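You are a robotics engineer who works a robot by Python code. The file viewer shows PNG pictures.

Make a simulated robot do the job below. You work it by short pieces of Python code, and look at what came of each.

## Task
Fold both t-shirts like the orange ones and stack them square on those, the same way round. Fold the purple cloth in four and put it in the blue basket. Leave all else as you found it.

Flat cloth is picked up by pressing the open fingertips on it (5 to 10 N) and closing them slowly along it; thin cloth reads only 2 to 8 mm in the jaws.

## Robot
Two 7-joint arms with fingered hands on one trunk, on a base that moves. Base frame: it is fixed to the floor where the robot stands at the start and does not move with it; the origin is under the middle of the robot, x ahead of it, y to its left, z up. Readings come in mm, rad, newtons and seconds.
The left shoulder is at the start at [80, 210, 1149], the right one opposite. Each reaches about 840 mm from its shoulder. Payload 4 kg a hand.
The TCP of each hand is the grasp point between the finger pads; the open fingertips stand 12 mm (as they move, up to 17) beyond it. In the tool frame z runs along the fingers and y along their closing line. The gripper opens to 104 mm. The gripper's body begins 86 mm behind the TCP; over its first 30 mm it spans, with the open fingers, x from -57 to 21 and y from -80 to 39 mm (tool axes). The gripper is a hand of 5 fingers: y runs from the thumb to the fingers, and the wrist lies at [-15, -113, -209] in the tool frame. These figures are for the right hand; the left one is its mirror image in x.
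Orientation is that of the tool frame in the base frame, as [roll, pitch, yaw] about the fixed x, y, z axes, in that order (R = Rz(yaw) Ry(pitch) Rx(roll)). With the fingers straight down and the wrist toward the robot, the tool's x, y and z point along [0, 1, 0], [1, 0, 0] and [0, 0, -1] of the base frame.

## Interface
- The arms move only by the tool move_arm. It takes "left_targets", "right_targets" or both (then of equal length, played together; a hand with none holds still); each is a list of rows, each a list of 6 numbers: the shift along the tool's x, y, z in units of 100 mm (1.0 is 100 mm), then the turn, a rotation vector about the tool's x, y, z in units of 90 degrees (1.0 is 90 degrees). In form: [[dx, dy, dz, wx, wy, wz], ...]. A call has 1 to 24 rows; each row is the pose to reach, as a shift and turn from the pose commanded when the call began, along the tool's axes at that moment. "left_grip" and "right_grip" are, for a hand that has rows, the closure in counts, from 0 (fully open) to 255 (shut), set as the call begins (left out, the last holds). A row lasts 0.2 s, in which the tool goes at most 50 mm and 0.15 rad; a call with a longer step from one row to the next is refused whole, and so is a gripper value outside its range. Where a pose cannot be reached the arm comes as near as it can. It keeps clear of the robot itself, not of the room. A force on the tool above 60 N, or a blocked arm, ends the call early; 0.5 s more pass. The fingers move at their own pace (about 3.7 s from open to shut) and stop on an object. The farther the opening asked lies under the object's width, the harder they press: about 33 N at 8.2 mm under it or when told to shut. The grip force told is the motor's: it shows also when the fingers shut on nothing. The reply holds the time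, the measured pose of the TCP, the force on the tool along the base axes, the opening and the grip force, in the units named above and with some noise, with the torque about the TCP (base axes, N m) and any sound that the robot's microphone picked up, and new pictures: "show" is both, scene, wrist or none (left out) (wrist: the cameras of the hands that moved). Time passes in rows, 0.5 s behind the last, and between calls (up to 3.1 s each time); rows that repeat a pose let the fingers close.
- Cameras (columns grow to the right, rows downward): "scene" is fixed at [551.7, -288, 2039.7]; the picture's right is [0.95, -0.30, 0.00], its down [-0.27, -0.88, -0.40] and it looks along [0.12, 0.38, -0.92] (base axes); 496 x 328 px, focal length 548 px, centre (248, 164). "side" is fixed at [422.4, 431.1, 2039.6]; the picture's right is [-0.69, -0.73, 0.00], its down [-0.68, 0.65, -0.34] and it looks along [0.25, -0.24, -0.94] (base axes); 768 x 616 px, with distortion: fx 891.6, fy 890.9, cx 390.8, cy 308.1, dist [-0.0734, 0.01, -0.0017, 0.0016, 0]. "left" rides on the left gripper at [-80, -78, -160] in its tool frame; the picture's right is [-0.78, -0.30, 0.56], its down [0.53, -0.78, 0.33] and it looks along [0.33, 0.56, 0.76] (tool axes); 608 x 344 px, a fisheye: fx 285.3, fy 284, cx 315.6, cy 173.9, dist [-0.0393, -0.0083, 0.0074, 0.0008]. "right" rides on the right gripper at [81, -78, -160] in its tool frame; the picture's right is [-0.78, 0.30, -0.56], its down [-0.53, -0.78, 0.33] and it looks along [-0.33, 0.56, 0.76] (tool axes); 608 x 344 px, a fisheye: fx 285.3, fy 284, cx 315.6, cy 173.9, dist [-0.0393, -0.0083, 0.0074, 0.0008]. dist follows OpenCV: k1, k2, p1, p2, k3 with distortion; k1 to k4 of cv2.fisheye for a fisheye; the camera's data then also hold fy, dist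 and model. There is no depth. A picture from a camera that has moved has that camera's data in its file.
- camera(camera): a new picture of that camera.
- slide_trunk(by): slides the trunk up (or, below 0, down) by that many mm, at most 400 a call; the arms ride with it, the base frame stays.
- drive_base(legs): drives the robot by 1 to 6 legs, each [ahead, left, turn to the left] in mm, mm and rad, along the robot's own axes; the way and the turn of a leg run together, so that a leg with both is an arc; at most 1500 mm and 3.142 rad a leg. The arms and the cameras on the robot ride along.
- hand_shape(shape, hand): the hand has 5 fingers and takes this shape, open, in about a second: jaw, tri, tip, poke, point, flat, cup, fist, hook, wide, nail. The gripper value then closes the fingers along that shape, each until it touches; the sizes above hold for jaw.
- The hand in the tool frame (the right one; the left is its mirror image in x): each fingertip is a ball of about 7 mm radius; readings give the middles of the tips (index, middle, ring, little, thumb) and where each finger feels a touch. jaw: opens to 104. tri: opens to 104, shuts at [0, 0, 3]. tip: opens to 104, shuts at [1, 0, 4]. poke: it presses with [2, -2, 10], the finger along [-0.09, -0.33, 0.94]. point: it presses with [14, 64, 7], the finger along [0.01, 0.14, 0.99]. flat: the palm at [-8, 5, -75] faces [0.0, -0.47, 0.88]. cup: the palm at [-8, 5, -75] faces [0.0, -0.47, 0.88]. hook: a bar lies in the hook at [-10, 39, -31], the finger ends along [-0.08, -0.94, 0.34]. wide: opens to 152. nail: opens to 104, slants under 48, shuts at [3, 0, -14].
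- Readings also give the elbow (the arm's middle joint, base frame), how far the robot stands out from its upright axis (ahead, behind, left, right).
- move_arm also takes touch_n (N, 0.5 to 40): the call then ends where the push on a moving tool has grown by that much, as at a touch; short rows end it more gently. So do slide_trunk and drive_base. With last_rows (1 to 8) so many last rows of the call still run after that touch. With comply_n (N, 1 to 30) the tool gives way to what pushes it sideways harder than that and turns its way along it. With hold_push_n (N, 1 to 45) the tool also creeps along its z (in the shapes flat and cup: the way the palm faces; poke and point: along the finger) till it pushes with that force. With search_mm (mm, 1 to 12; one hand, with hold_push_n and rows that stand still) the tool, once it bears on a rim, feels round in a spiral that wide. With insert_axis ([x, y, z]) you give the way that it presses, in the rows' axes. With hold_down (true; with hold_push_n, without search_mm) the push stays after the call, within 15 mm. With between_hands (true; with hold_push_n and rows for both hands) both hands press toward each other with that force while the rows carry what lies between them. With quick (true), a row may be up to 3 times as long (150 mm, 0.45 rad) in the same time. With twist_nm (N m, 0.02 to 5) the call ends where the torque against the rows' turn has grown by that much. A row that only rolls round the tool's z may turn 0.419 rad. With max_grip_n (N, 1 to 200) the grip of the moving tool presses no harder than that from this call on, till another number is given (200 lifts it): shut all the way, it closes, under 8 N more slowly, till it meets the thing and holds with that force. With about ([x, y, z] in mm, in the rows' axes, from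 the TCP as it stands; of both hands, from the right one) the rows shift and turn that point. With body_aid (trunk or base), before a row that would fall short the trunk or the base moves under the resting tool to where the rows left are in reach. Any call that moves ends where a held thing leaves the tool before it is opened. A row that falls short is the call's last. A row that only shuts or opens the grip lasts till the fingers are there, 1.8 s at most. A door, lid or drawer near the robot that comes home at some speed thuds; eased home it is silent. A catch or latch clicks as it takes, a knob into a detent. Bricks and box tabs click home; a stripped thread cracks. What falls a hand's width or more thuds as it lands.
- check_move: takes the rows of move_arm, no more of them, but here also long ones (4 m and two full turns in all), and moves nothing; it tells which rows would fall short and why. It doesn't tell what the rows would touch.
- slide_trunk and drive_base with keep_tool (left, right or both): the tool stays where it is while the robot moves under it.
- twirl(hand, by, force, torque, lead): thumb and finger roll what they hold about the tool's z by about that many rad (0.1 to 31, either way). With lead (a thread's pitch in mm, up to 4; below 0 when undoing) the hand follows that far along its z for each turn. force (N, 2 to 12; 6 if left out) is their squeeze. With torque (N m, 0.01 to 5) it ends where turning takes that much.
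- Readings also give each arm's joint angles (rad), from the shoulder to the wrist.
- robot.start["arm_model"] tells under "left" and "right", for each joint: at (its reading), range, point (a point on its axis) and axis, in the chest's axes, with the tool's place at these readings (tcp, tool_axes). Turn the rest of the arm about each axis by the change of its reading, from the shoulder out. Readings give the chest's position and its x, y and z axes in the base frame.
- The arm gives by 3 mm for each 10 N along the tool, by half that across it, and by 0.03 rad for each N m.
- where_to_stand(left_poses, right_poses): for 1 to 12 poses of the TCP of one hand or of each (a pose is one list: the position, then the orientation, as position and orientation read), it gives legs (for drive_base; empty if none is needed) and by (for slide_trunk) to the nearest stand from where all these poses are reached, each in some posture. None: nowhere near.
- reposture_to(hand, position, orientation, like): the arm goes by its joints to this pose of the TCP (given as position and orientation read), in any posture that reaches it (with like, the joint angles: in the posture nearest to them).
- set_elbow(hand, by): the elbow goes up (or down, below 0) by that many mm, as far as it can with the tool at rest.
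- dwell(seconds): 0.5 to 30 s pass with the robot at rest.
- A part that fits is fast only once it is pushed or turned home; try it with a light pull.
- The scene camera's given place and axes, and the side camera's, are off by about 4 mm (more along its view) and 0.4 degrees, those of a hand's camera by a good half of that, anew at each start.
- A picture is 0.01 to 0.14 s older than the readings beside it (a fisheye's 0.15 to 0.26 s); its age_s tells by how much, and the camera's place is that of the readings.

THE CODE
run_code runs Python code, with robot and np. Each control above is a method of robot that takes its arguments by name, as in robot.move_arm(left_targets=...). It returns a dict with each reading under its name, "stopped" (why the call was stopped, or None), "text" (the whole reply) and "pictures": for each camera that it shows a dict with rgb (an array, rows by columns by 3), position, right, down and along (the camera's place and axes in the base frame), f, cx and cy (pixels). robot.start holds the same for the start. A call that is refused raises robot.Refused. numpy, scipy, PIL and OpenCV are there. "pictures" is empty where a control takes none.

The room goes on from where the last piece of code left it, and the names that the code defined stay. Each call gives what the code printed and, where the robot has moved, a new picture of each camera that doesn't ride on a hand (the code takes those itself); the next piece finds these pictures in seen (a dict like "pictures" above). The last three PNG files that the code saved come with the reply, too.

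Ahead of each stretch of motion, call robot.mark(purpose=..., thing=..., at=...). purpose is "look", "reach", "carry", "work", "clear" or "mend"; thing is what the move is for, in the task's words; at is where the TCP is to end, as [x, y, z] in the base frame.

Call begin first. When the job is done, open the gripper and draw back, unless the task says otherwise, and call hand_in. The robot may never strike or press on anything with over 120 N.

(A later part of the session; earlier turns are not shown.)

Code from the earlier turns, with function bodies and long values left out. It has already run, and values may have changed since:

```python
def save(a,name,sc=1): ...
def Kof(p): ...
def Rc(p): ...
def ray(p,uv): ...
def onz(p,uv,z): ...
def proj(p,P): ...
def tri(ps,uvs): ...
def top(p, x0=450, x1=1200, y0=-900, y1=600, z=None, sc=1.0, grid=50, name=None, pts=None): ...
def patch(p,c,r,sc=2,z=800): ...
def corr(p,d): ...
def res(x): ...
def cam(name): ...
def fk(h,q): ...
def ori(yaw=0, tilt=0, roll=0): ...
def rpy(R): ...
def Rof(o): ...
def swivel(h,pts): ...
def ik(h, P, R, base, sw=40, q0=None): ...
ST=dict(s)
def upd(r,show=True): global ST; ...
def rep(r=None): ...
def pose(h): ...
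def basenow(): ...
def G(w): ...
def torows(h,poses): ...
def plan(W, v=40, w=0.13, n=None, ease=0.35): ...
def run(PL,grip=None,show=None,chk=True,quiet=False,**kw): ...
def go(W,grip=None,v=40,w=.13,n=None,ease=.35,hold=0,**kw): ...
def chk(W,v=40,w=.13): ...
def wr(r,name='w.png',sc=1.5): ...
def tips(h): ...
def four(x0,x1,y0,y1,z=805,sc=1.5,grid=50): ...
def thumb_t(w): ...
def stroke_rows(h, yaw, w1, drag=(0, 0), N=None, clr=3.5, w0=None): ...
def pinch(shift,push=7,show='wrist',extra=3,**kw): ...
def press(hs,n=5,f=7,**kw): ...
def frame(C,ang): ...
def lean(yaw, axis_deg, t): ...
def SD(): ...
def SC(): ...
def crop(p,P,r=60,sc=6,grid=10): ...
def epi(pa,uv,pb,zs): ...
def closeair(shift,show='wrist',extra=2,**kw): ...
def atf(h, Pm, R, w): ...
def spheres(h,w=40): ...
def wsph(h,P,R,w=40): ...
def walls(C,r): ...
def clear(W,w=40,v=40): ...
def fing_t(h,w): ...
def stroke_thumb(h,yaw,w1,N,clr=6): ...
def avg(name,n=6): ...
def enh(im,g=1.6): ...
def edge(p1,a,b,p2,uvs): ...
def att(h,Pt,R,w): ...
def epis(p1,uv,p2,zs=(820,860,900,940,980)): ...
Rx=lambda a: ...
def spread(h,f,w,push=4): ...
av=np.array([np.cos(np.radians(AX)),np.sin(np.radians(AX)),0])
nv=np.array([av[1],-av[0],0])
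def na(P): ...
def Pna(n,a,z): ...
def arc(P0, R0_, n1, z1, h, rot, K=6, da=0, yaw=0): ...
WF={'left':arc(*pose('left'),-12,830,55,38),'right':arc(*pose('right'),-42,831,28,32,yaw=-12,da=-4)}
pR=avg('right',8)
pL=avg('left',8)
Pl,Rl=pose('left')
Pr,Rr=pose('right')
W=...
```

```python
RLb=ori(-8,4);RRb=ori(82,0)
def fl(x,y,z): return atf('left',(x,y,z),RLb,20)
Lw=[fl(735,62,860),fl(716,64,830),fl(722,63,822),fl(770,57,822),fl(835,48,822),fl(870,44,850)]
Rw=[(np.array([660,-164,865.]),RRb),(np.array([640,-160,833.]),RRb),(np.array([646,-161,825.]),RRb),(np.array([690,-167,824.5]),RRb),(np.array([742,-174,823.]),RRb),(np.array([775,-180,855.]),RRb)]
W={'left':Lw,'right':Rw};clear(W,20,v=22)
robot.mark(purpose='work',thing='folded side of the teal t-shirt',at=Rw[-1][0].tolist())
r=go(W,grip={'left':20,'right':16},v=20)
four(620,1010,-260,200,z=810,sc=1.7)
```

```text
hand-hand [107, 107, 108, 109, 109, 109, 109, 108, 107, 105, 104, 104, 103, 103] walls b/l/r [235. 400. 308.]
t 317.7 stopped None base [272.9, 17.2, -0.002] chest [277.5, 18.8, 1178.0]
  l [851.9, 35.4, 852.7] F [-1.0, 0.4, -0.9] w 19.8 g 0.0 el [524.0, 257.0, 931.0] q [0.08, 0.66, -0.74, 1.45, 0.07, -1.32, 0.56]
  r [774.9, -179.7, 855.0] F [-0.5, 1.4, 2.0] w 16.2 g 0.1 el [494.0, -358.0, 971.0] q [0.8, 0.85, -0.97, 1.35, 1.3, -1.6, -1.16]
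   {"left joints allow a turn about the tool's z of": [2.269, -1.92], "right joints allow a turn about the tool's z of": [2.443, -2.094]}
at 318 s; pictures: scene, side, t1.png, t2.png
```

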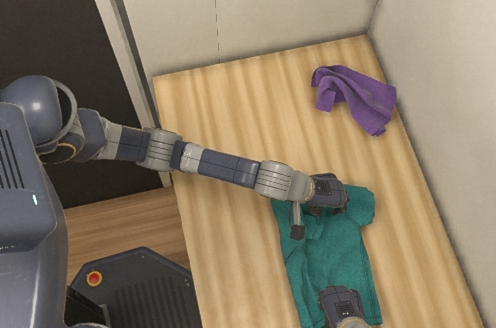

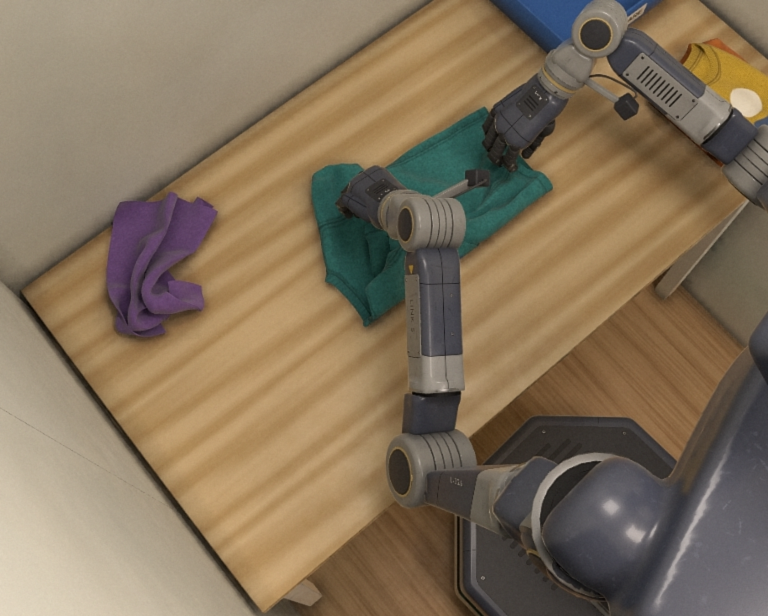

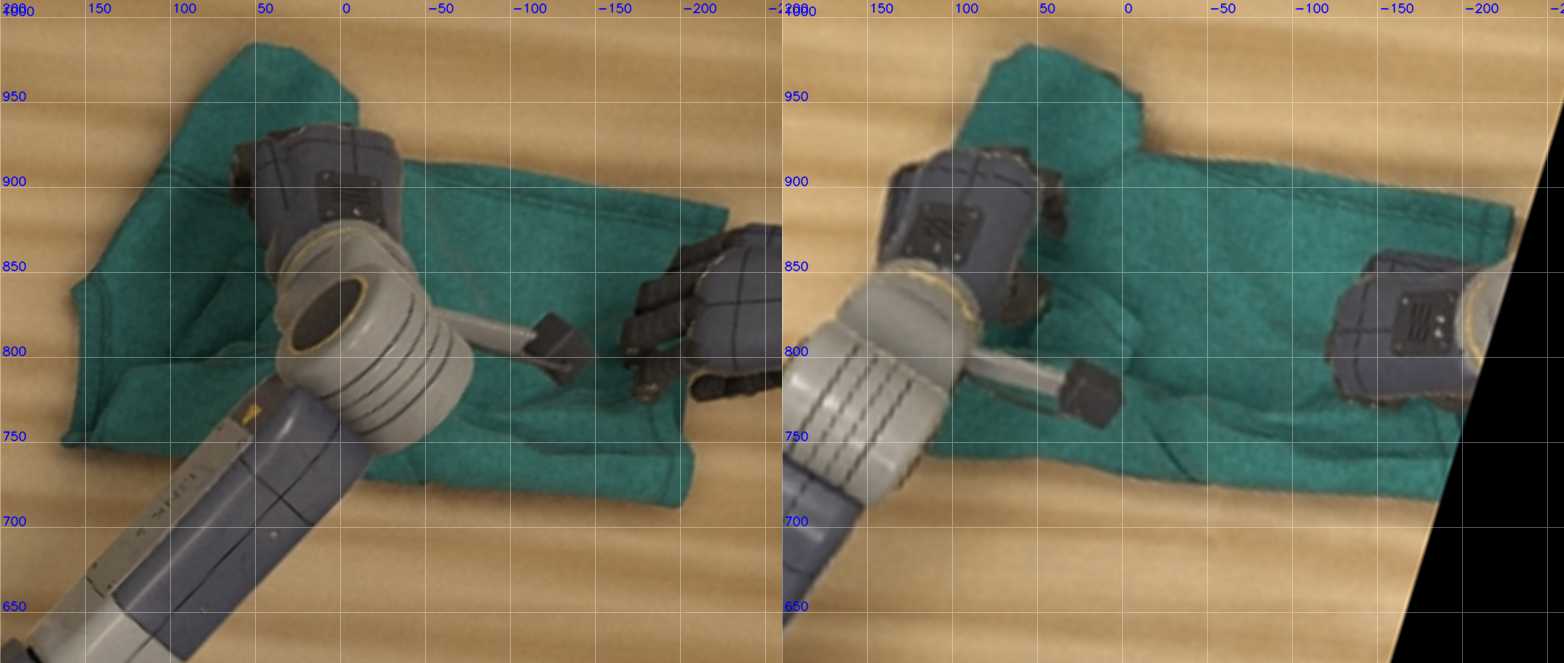

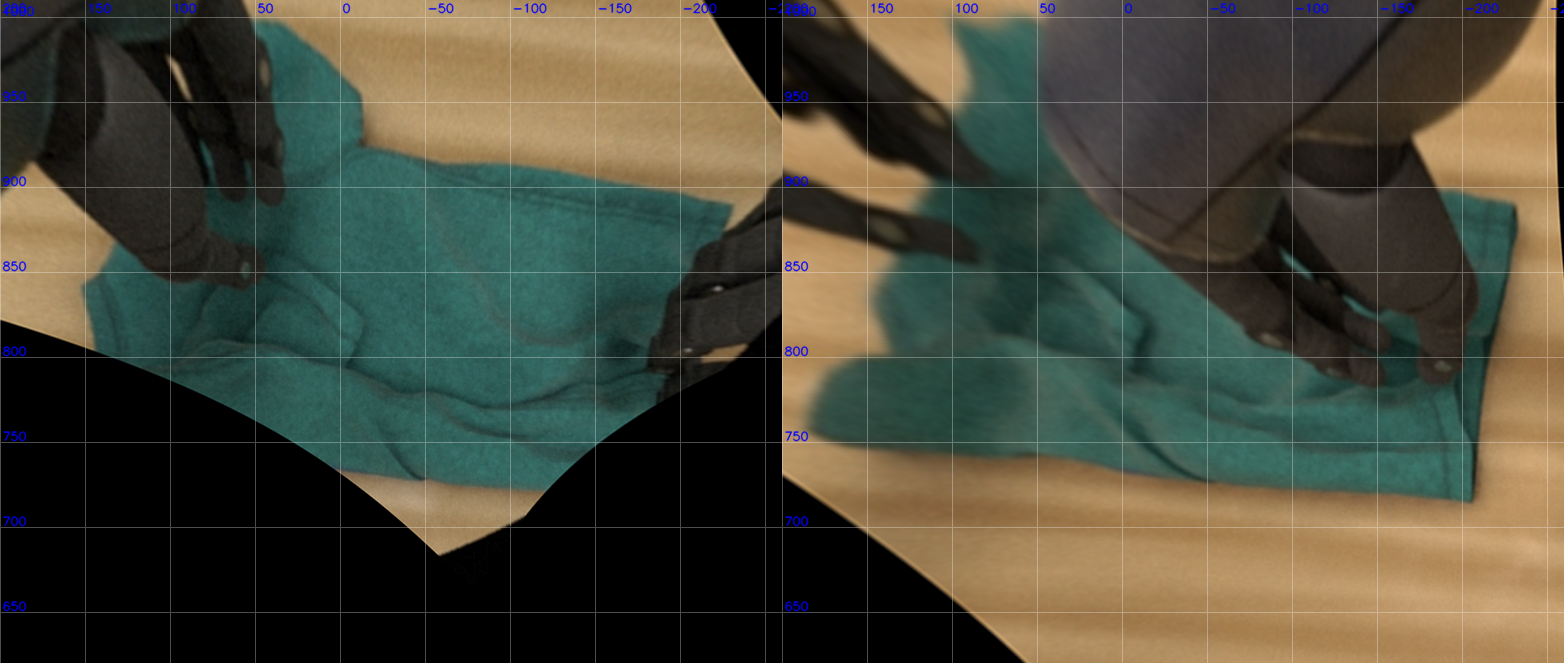

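```python
RLs=ori(-16,1.5);RRs=ori(2,1.5)
PLs=att('left',(783,94,0),RLs,32)[0];PLs[2]=819
PRs=att('right',(756,-132,0),RRs,32)[0];PRs[2]=819
W={'left':[(np.array([830,70,868.]),RLs),(PLs+[0,0,30],RLs),(PLs+[0,0,18],RLs)],'right':[(np.array([780,-160,872.]),ori(35,0)),(PRs+[0,0,34],RRs),(PRs+[0,0,18],RRs)]}
clear(W,32)
robot.mark(purpose='mend',thing='near fold of the teal t-shirt',at=PRs.tolist())
r=go(W,grip={'left':32,'right':32},v=25)
pL=avg('left',4);pR=avg('right',4)
a=enh(top(pL,700,900,-20,190,z=808,sc=3.6,grid=20,pts=tips('left')),1.6);b=enh(top(pR,690,890,-230,-20,z=808,sc=3.6,grid=20,pts=tips('right')),1.6)
save(np.hstack([a,b]),'a.png')
```

```text
hand-hand [108, 114, 120, 127, 133, 126, 110, 91, 71, 54, 41, 37] walls b/l/r [233. 346. 310.]
t 321.1 stopped None base [272.9, 17.2, -0.002] chest [276.6, 19.4, 1177.9]
  l [805.5, 87.9, 837.5] F [0.0, 2.1, 1.1] w 31.3 g 0.1 el [467.0, 279.0, 904.0] q [0.3, 0.47, -0.75, 1.66, 0.18, -1.33, 0.24]
  r [779.5, -131.0, 836.1] F [-1.4, -1.5, 0.3] w 32.0 g 0.0 el [428.0, -280.0, 901.0] q [0.74, 0.42, -1.08, 1.83, 0.14, -1.38, 0.4]
   {"left joints allow a turn about the tool's z of": [3.142, -2.967], "right joints allow a turn about the tool's z of": [1.222, -3.491]}
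at 321 s; pictures: scene, side, a.png
```

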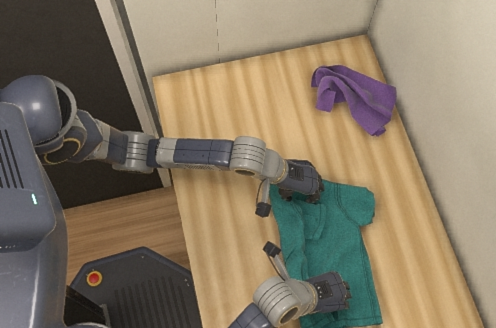

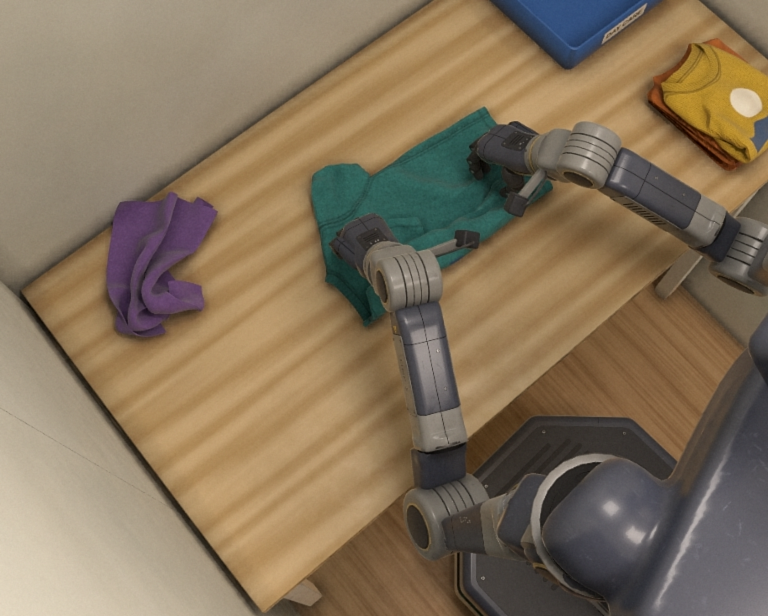

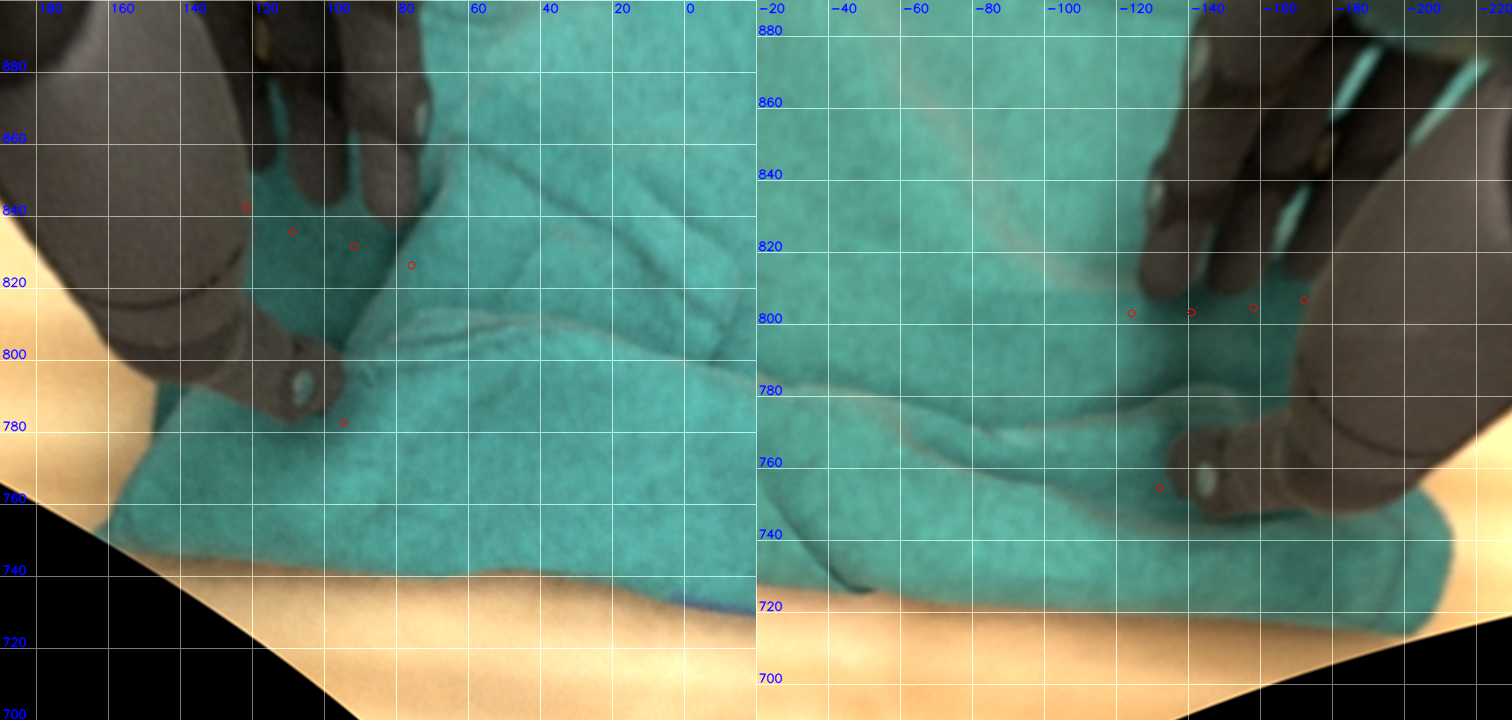

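```python
PLs=PLs+[0,14,0];PRs=PRs+[-4,0,0];PLs[2]=PRs[2]=817
r=go({'left':[(PLs+[0,0,12],RLs),(PLs,RLs)],'right':[(PRs+[0,0,12],RRs),(PRs,RRs)]},v=12,quiet=True)
r=press(['left','right'],n=4,f=4)
def spread2(fs,w,push=4):
    a={};N=0
    for h in fs: N=max(N,int(np.ceil((w[h]-ST[h+'_gripper_width'])/28/.2))+1)
    for h,f in fs.items():
        tot=f*(w[h]-ST[h+'_gripper_width'])/2
        a[h+'_targets']=[[0,float(np.sign(tot)*min(abs(tot),abs(f)*2.8*(i+1)))/100,0,0,0,0] for i in range(N)];a[h+'_grip']=int(round(255*(1-w[h]/104)))
    return upd(robot.move_arm(**a,hold_push_n=push))
r=spread2({'left':-1,'right':-1},{'left':98,'right':94})
print(tips('left').round(0),tips('right').round(0))
four(620,1010,-260,200,z=808,sc=1.7)
```

```text
t 323.3 stopped None base [272.9, 17.2, -0.002] chest [276.1, 19.4, 1178.4]
  l [805.9, 101.4, 817.5] F [0.6, 0.9, 4.1] w 32.0 g 0.1 el [456.0, 282.0, 901.0] q [0.35, 0.44, -0.77, 1.63, 0.19, -1.28, 0.21]
  r [776.0, -131.7, 816.0] F [-0.6, 0.0, 4.6] w 31.3 g 0.0 el [413.0, -275.0, 896.0] q [0.79, 0.38, -1.13, 1.8, 0.1, -1.32, 0.4]
   {"left joints allow a turn about the tool's z of": [2.967, -2.967], "right joints allow a turn about the tool's z of": [1.222, -3.491]}
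t 326.4 stopped None base [272.8, 17.2, -0.002] chest [275.7, 19.6, 1178.4]
  l [774.0, 110.8, 814.7] F [-0.9, 1.4, 4.0] w 97.9 g 0.1 el [421.0, 275.0, 889.0] q [0.41, 0.32, -0.78, 1.75, 0.14, -1.31, 0.15]
  r [744.2, -132.3, 814.3] F [-1.8, -0.5, 3.4] w 94.0 g 0.0 el [375.0, -246.0, 884.0] q [0.91, 0.22, -1.17, 1.9, 0.02, -1.34, 0.3]
   {"left joints allow a turn about the tool's z of": [3.316, -3.316], "right joints allow a turn about the tool's z of": [1.222, -3.665]}
[[827.  90. 811.]
 [830. 107. 812.]
 [835. 122. 815.]
 [838. 137. 834.]
 [717. 127. 811.]] [[ 798. -125.  812.]
 [ 799. -142.  811.]
 [ 799. -158.  815.]
 [ 795. -172.  832.]
 [ 687. -134.  811.]]
at 326 s; pictures: scene, side, t1.png, t2.png
```

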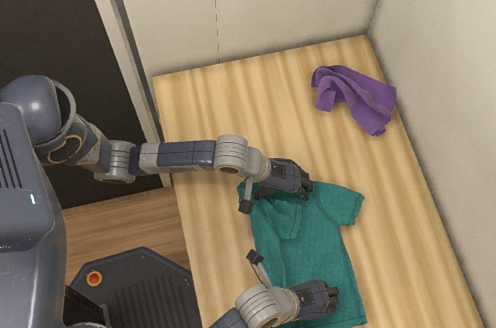

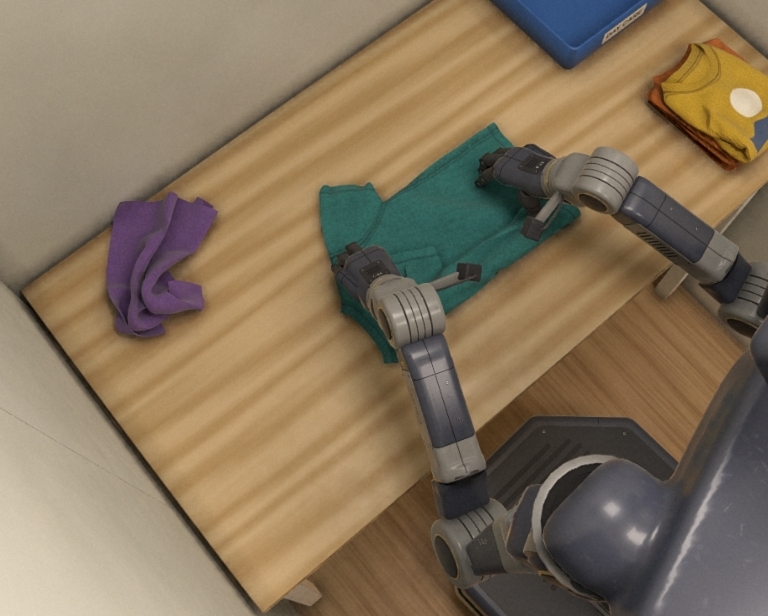

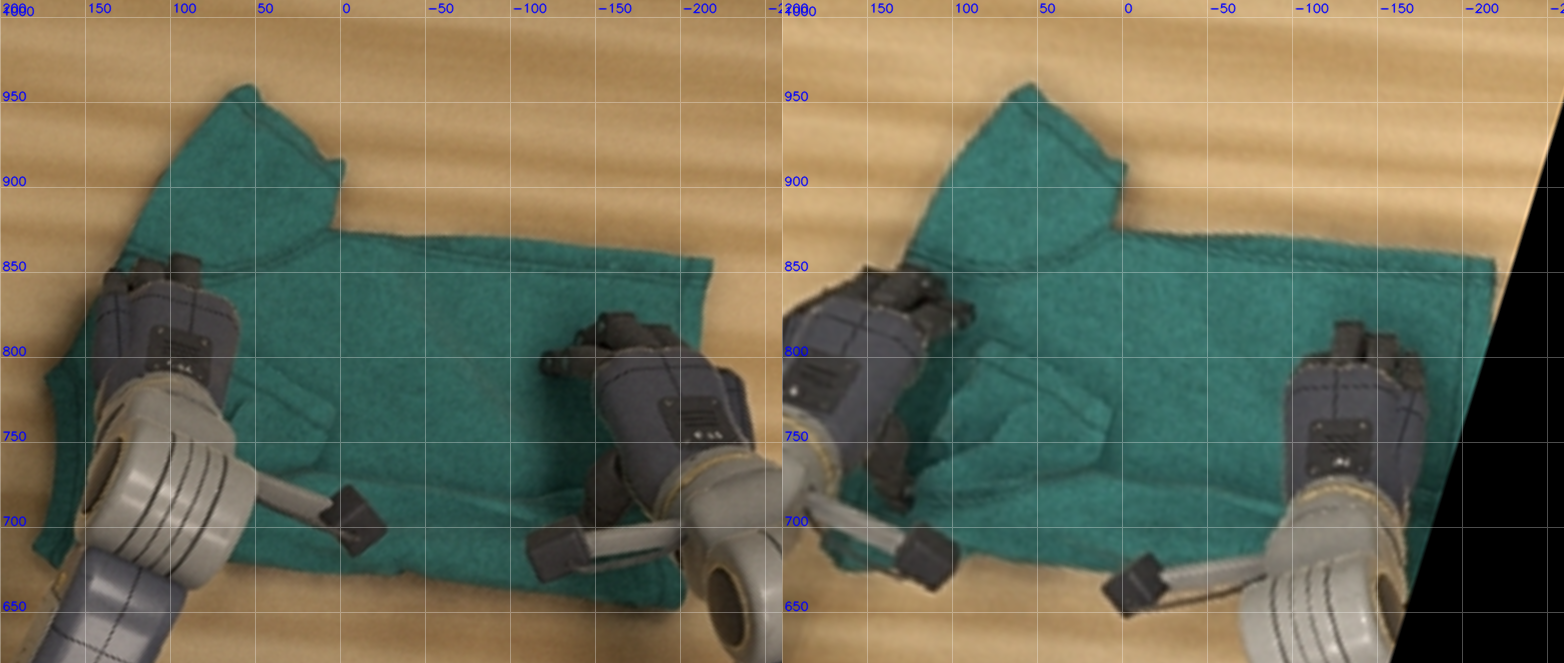

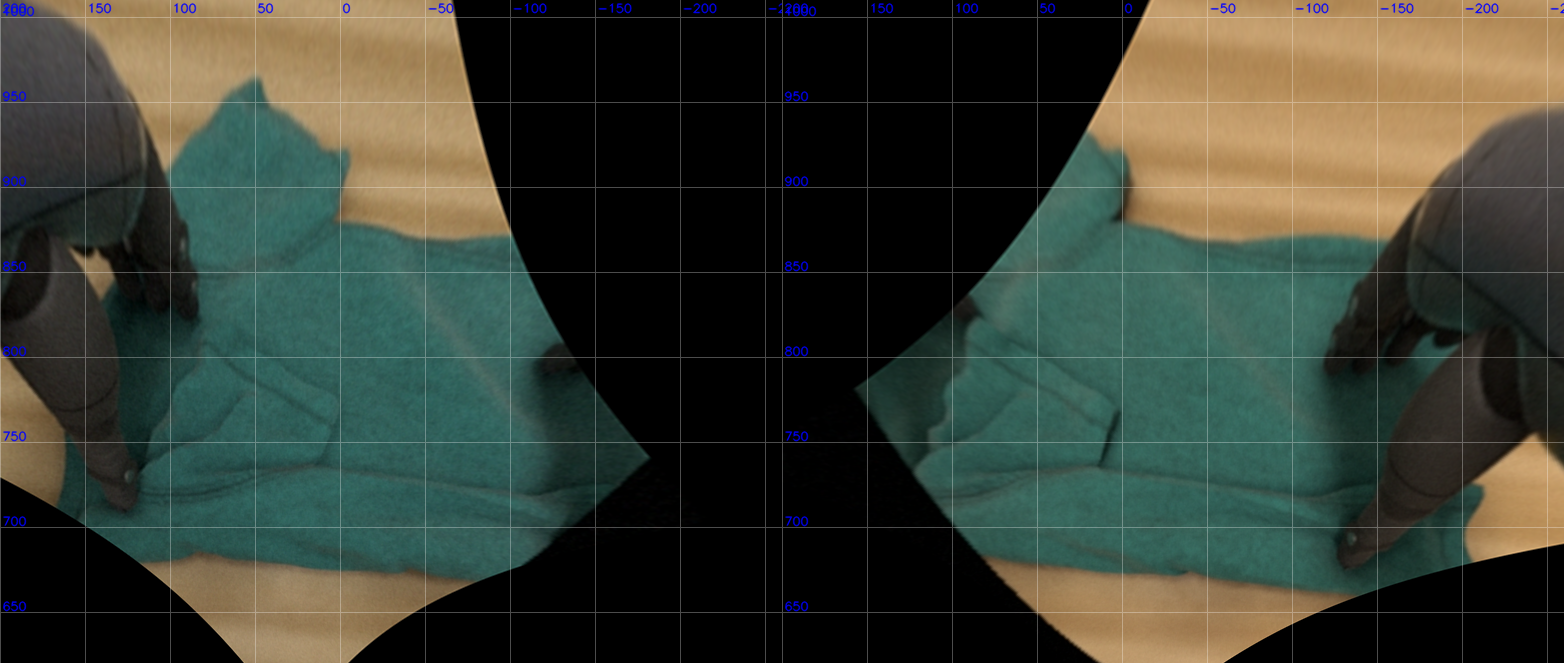

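```python
RLd=ori(-93);RRp=ori(87)
PLd=np.array([707,-11,818.]);PRp=np.array([838,-22,817.])
Pl=pose('left')[0];Pr=pose('right')[0]
W={'left':[(Pl+[0,0,25],pose('left')[1]),(np.array([735,85,860.]),ori(-55)),(np.array([709,15,850.]),ori(-90)),(PLd+[0,0,14],RLd),(PLd,RLd)],
   'right':[(Pr+[0,0,25],pose('right')[1]),(np.array([800,-120,860.]),ori(45)),(np.array([836,-50,850.]),ori(84)),(PRp+[0,0,14],RRp),(PRp,RRp)]}
clear(W,100);chk(W)
```

```text
hand-hand [63, 80, 97, 116, 127, 113, 104, 89, 67, 54, 56, 56, 50, 50] walls b/l/r [214. 295. 388.]
14 every row is in reach
left fingertips at the last pose, as now bent (base frame): [[698.0, -67.0, 813.0], [715.0, -68.0, 813.0], [732.0, -69.0, 817.0], [747.0, -69.0, 835.0], [710.0, 47.0, 815.0]]
right fingertips at the last pose, as now bent (base frame): [[835.0, 32.0, 811.0], [852.0, 31.0, 811.0], [869.0, 31.0, 816.0], [883.0, 26.0, 832.0], [835.0, -79.0, 814.0]]
at 326 s; pictures: scene, side
```

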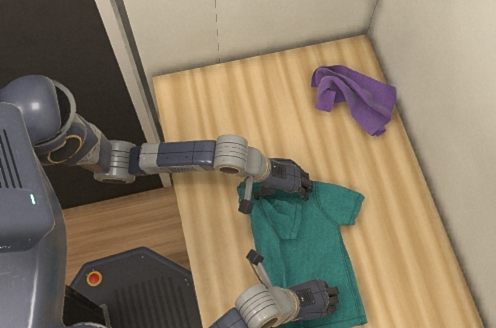

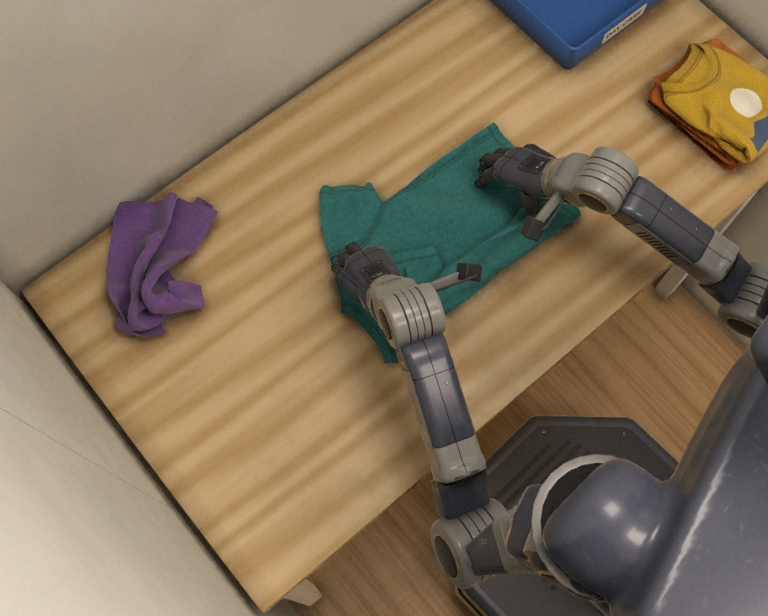

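```python
RLd=ori(-93,1.0);RRp=ori(87,1.3)
W={'left':[(Pl+[0,0,25],pose('left')[1]),(np.array([735,85,860.]),ori(-55)),(np.array([709,15,850.]),ori(-90)),(PLd+[0,0,14],RLd),(PLd,RLd)],
   'right':[(Pr+[0,0,25],pose('right')[1]),(np.array([800,-120,860.]),ori(45)),(np.array([836,-50,850.]),ori(84)),(PRp+[0,0,14],RRp),(PRp+[0,0,-2],RRp)]}
robot.mark(purpose='mend',thing='near fold of the teal t-shirt',at=(PLd+[-46,2,-4]).tolist())
r=go(W,v=30,quiet=True)
r=press(['right'],n=5,f=10,hold_down=True)
rows=[[0,0,0,0,0,0]]*3+[[-0.46*(i+1)/8,0,0,0,0,0] for i in range(8)]
print(RLd[:,0])
r=upd(robot.move_arm(left_targets=rows,hold_push_n=3.5))
print(tips('left').round(0),tips('right').round(0))
four(600,1010,-260,200,z=807,sc=1.7)
```

```text
t 331.1 stopped None base [272.9, 17.2, -0.002] chest [276.2, 19.5, 1178.7]
  l [705.9, -11.5, 817.5] F [0.1, 3.2, 2.2] w 95.8 g 0.1 el [506.0, 284.0, 926.0] q [0.24, 0.61, -0.86, 1.45, 1.0, -1.46, -0.93]
  r [838.4, -21.5, 812.2] F [-1.9, -1.5, 9.7] w 92.5 g 0.0 el [577.0, -276.0, 996.0] q [0.3, 0.96, -0.97, 0.94, 1.34, -1.3, -1.16]
   {"right joints allow a turn about the tool's z of": [1.745, -0.698]}
[ 0.999 -0.052  0.   ]
t 333.8 stopped None base [272.9, 17.2, -0.002] chest [276.1, 19.4, 1178.7]
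  l [660.4, -8.8, 815.0] F [2.5, 2.9, 1.2] w 93.2 g 0.0 el [467.0, 284.0, 906.0] q [0.32, 0.47, -0.9, 1.63, 0.92, -1.5, -0.88]
  r [838.6, -21.7, 812.4] F [-1.9, -2.5, 10.0] w 92.2 g 0.0 el [577.0, -276.0, 996.0] q [0.3, 0.96, -0.97, 0.94, 1.34, -1.3, -1.16]
   {"left joints allow a turn about the tool's z of": [2.618, -2.269]}
[[652. -65. 811.]
 [668. -65. 812.]
 [685. -66. 815.]
 [700. -66. 834.]
 [664.  48. 812.]] [[836.  32. 810.]
 [853.  32. 809.]
 [869.  31. 813.]
 [884.  27. 829.]
 [835. -76. 809.]]
at 334 s; pictures: scene, side, t1.png, t2.png
```

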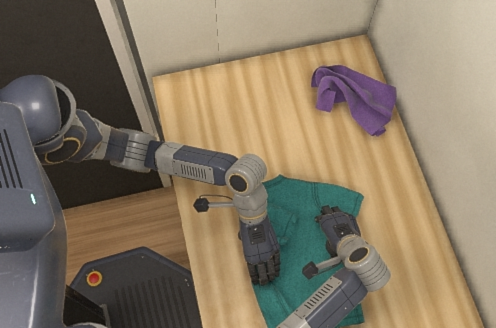

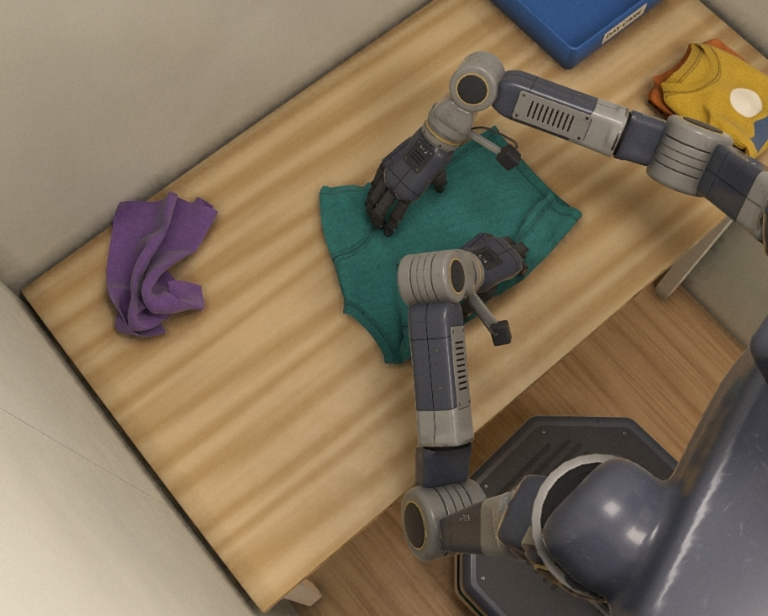

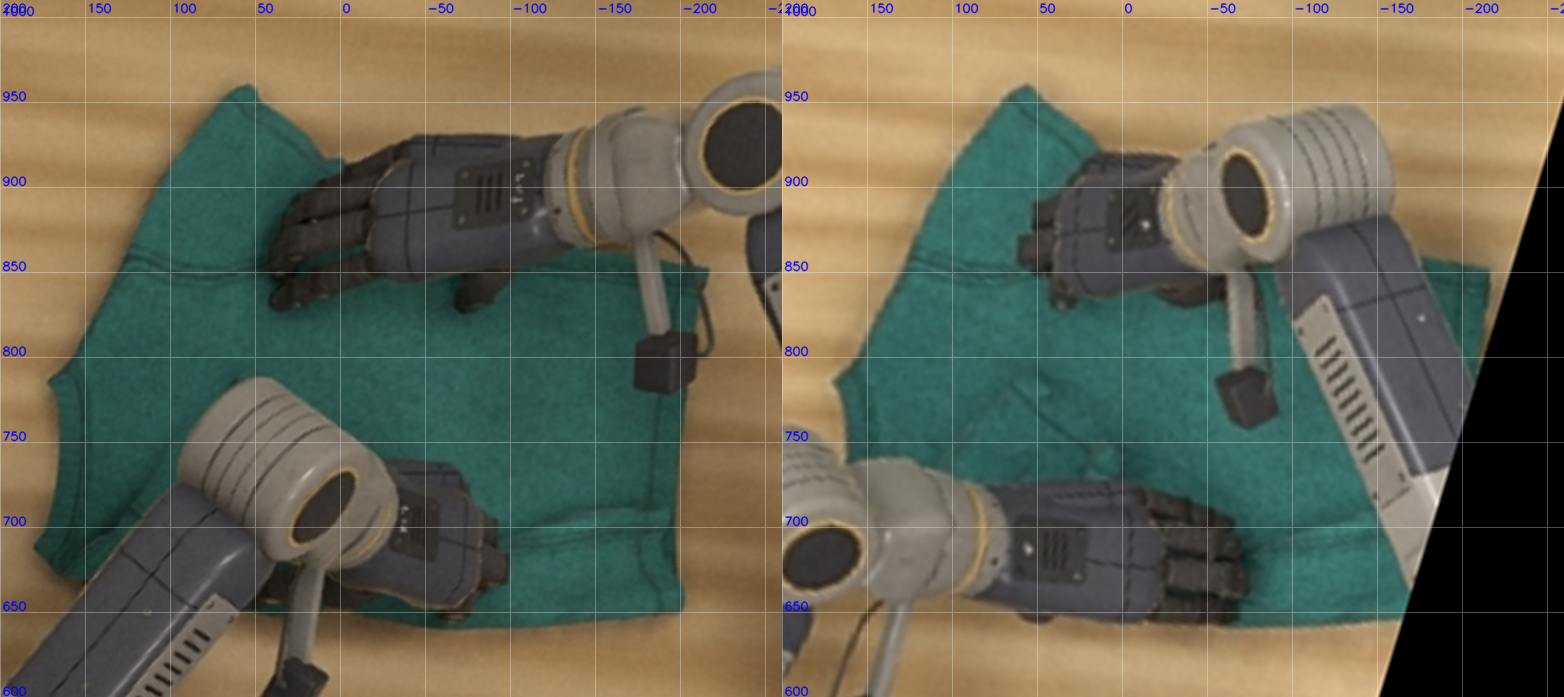

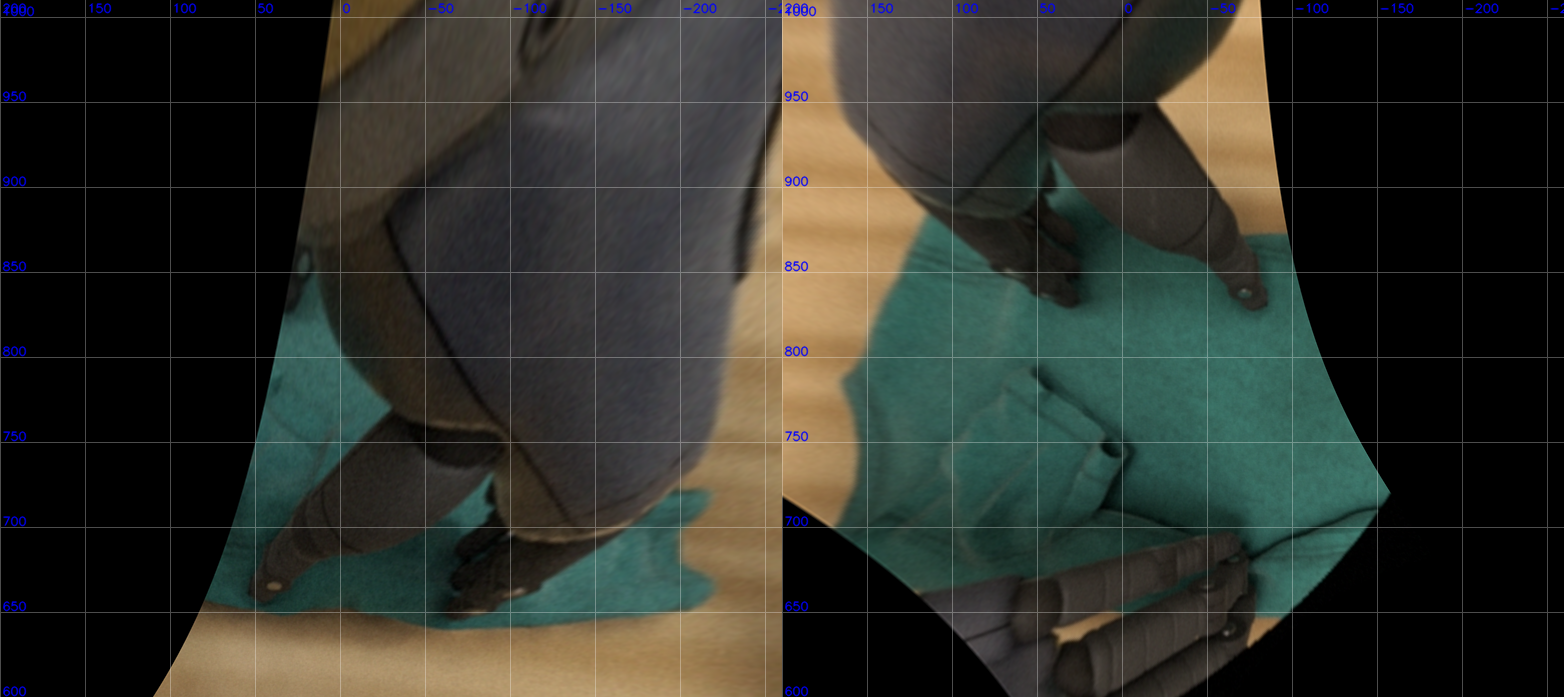

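```python
C0=np.array([728,-20,0.]);AX=86.8
av=np.array([np.cos(np.radians(AX)),np.sin(np.radians(AX)),0]);nv=np.array([av[1],-av[0],0])
RLs=ori(-33);PLs=atf('left',(933,34,0),RLs,32)[0];PLs[2]=817
RRs=ori(87);PRs=att('right',(843,-205,0),RRs,34)[0];PRs[2]=817
Pl=pose('left')[0];Pr=pose('right')[0]
W={'left':[(Pl+[0,0,28],pose('left')[1]),(np.array([720,30,875.]),ori(-75)),(np.array([850,55,870.]),ori(-42)),(PLs+[0,0,32],RLs)],
   'right':[(Pr+[0,0,28],pose('right')[1]),(np.array([843,-100,868.]),RRs),(np.array([844,-170,862.]),RRs),(PRs+[0,0,32],RRs)]}
clear(W,70)
robot.mark(purpose='reach',thing='far side of the teal t-shirt',at=PLs.tolist())
r=go({h:W[h][:1] for h in W},v=20,quiet=True) if False else None
r=go(W,grip={'left':32,'right':34},n=13) if False else None
# lift first with the opening unchanged for two rows, then close on the way
PL=plan(W,30,n=13);print(len(PL['left']))
r=run({h:PL[h][:2] for h in PL},quiet=True)
r=run({h:PL[h][2:] for h in PL},grip={'left':32,'right':34})
pL=avg('left',4);pR=avg('right',4)
a=enh(top(pL,820,1000,-40,140,z=805,sc=4,grid=20,pts=tips('left')),1.5);b=enh(top(pR,740,920,-260,-80,z=805,sc=4,grid=20,pts=tips('right')),1.5)
save(np.hstack([a,b]),'a.png');save(enh(top(avg('scene',5),600,1010,-260,200,z=807,sc=2),1.3),'b.png')
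```

```text
hand-hand [68, 83, 67, 57, 71, 82, 101, 117, 122, 127] walls b/l/r [146. 327. 313.]
13
t 337.8 stopped None base [272.9, 17.2, -0.002] chest [277.9, 19.0, 1177.4]
  l [908.1, 37.1, 849.0] F [-1.2, 1.3, 0.4] w 31.0 g 0.0 el [573.0, 260.0, 974.0] q [0.08, 0.88, -0.66, 1.08, 0.55, -1.17, -0.06]
  r [844.1, -181.1, 848.8] F [0.0, -1.1, 2.0] w 33.8 g 0.2 el [557.0, -340.0, 1013.0] q [0.58, 1.03, -0.91, 0.92, 1.38, -1.56, -1.39]
   {"left joints allow a turn about the tool's z of": [1.047, -1.745], "right joints allow a turn about the tool's z of": [2.967, -0.873]}
at 338 s; pictures: scene, side, a.png, b.png
```

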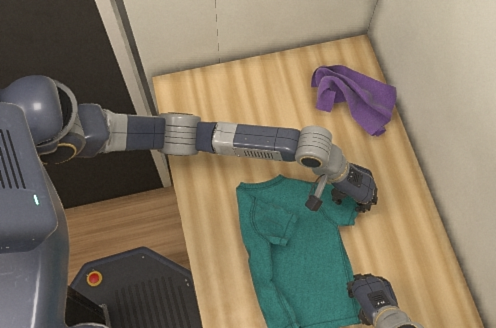

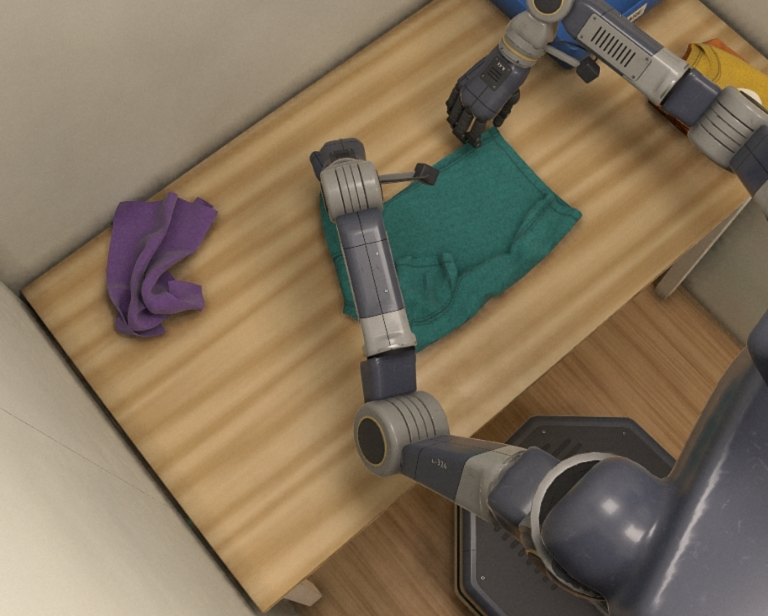

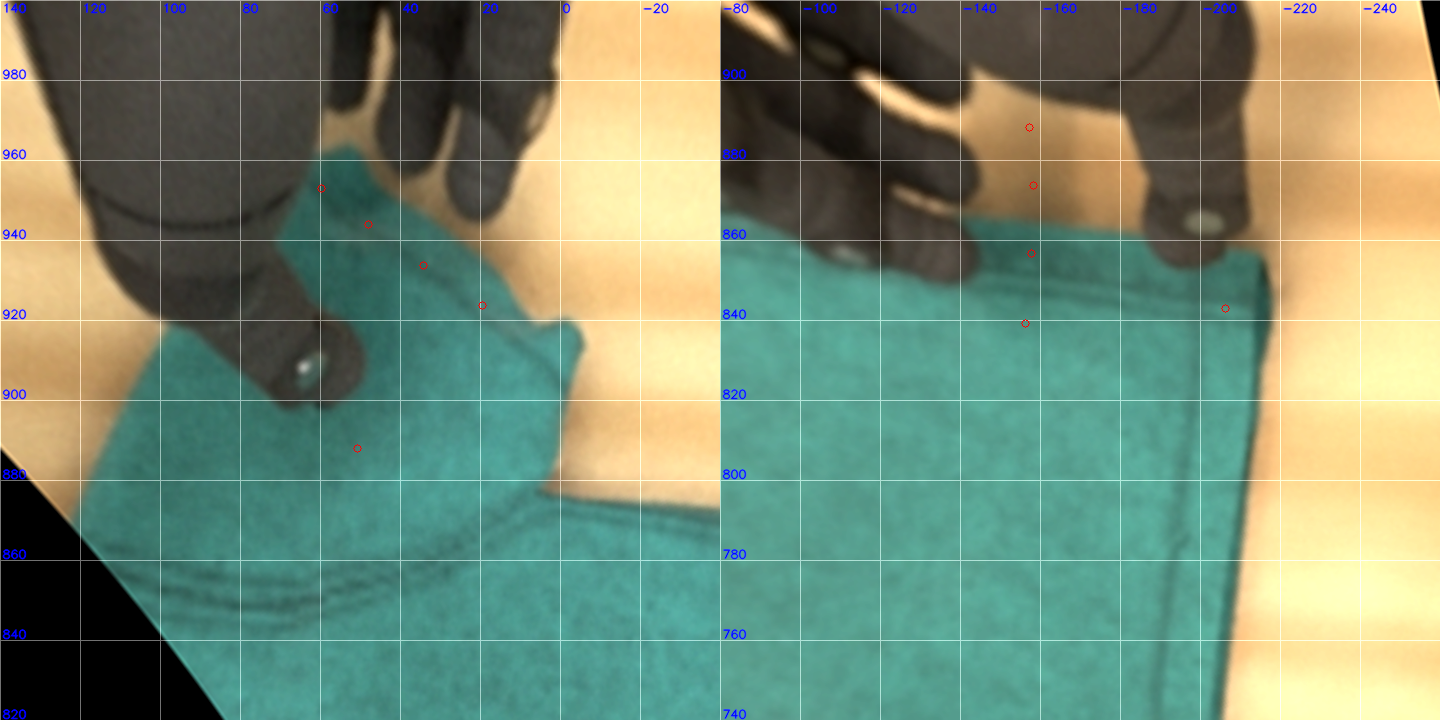

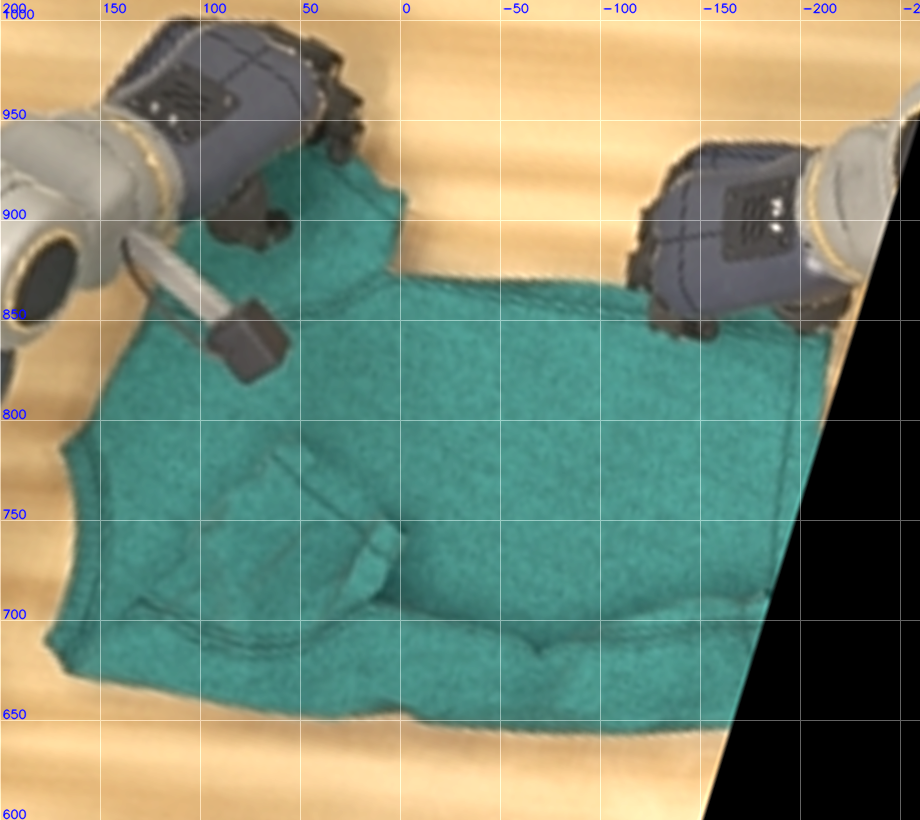

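```python
PLs=PLs+[3,-1,0];PRs=PRs+[2,0,0];RRs=ori(87,0.8)
r=go({'left':[(PLs+[0,0,14],RLs),(PLs,RLs)],'right':[(PRs+[0,0,14],RRs),(PRs,RRs)]},v=14,quiet=True)
r=press(['left','right'],n=5,f=7)
r=pinch({'left':-0.7,'right':0.5},push=7,show=None,max_grip_n=16)
print(ST['left_fingertips'],ST['right_fingertips'],na(pose('left')[0]),na(pose('right')[0]))
save(np.vstack([enh(cam('left')['rgb'],1.5),enh(cam('right')['rgb'],1.5)]),'c.png',1.7)
WF={'left':arc(*pose('left'),8,834,55,38),'right':arc(*pose('right'),42,824,30,36)}
chk(WF);clear(WF,10)
for h in WF:
    P,R=WF[h][-1];print(h,P.round(0),R[:,2].round(2),'wrist',(P+R@np.array([15 if h=='left' else -15,-113,-209])).round(0),'cam',(P+R@np.array([-80 if h=='left' else 81,-78,-160])).round(0))
```

```text
t 340.6 stopped None base [272.8, 17.2, -0.002] chest [276.2, 19.2, 1177.5]
  l [910.5, 36.2, 813.0] F [-0.5, 0.8, 5.5] w 32.0 g 0.0 el [564.0, 257.0, 964.0] q [0.07, 0.83, -0.66, 1.01, 0.54, -1.06, -0.1]
  r [846.1, -179.8, 813.6] F [-0.9, -1.2, 6.8] w 34.2 g 0.2 el [555.0, -331.0, 1003.0] q [0.55, 0.99, -0.9, 0.83, 1.37, -1.5, -1.46]
   {"left joints allow a turn about the tool's z of": [0.873, -1.745], "right joints allow a turn about the tool's z of": [4.014, -0.698]}
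t 343.1 stopped None base [272.8, 17.2, -0.002] chest [275.9, 19.1, 1177.5]
  l [901.5, 42.1, 813.1] F [1.1, 1.8, 7.9] w 0.0 g 16.5 el [556.0, 262.0, 957.0] q [0.1, 0.8, -0.67, 1.07, 0.53, -1.08, -0.1]
  r [847.3, -169.7, 814.6] F [-0.1, -0.9, 5.3] w 0.0 g 16.5 el [556.0, -327.0, 1002.0] q [0.53, 0.99, -0.9, 0.84, 1.37, -1.49, -1.44]
   {"left joints allow a turn about the tool's z of": [1.047, -1.745], "right joints allow a turn about the tool's z of": [3.84, -0.698]}
[[-6.2, 5.6, 5.1], [11.2, 3.8, 4.0], [27.8, 0.9, 1.0], [42.2, 0.1, -11.0], [0.4, -8.5, 4.6]] [[5.2, 1.1, 3.8], [-10.6, 3.1, 5.0], [-28.3, -0.6, -0.3], [-43.6, 1.8, -11.9], [0.7, -12.8, 4.1]] (169.8, 71.7) (127.5, -142.8)
6 every row is in reach
left fingertips at the last pose, as now bent (base frame): [[743.0, 41.0, 827.0], [750.0, 59.0, 833.0], [753.0, 75.0, 839.0], [752.0, 87.0, 854.0], [736.0, 55.0, 823.0]]
right fingertips at the last pose, as now bent (base frame): [[759.0, -163.0, 815.0], [772.0, -162.0, 823.0], [784.0, -166.0, 838.0], [789.0, -164.0, 856.0], [763.0, -178.0, 818.0]]
hand-hand [144, 143, 144, 145, 145, 144] walls b/l/r [184. 357. 320.]
left [740.  51. 834.] [ 0.62 -0.04 -0.78] wrist [543. 132. 941.] cam [555.  31. 893.]
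right [ 762. -165.  824.] [ 0.59 -0.02 -0.81] wrist [ 646. -275. 1000.] cam [ 599. -237.  904.]
at 343 s; pictures: scene, side, c.png
```

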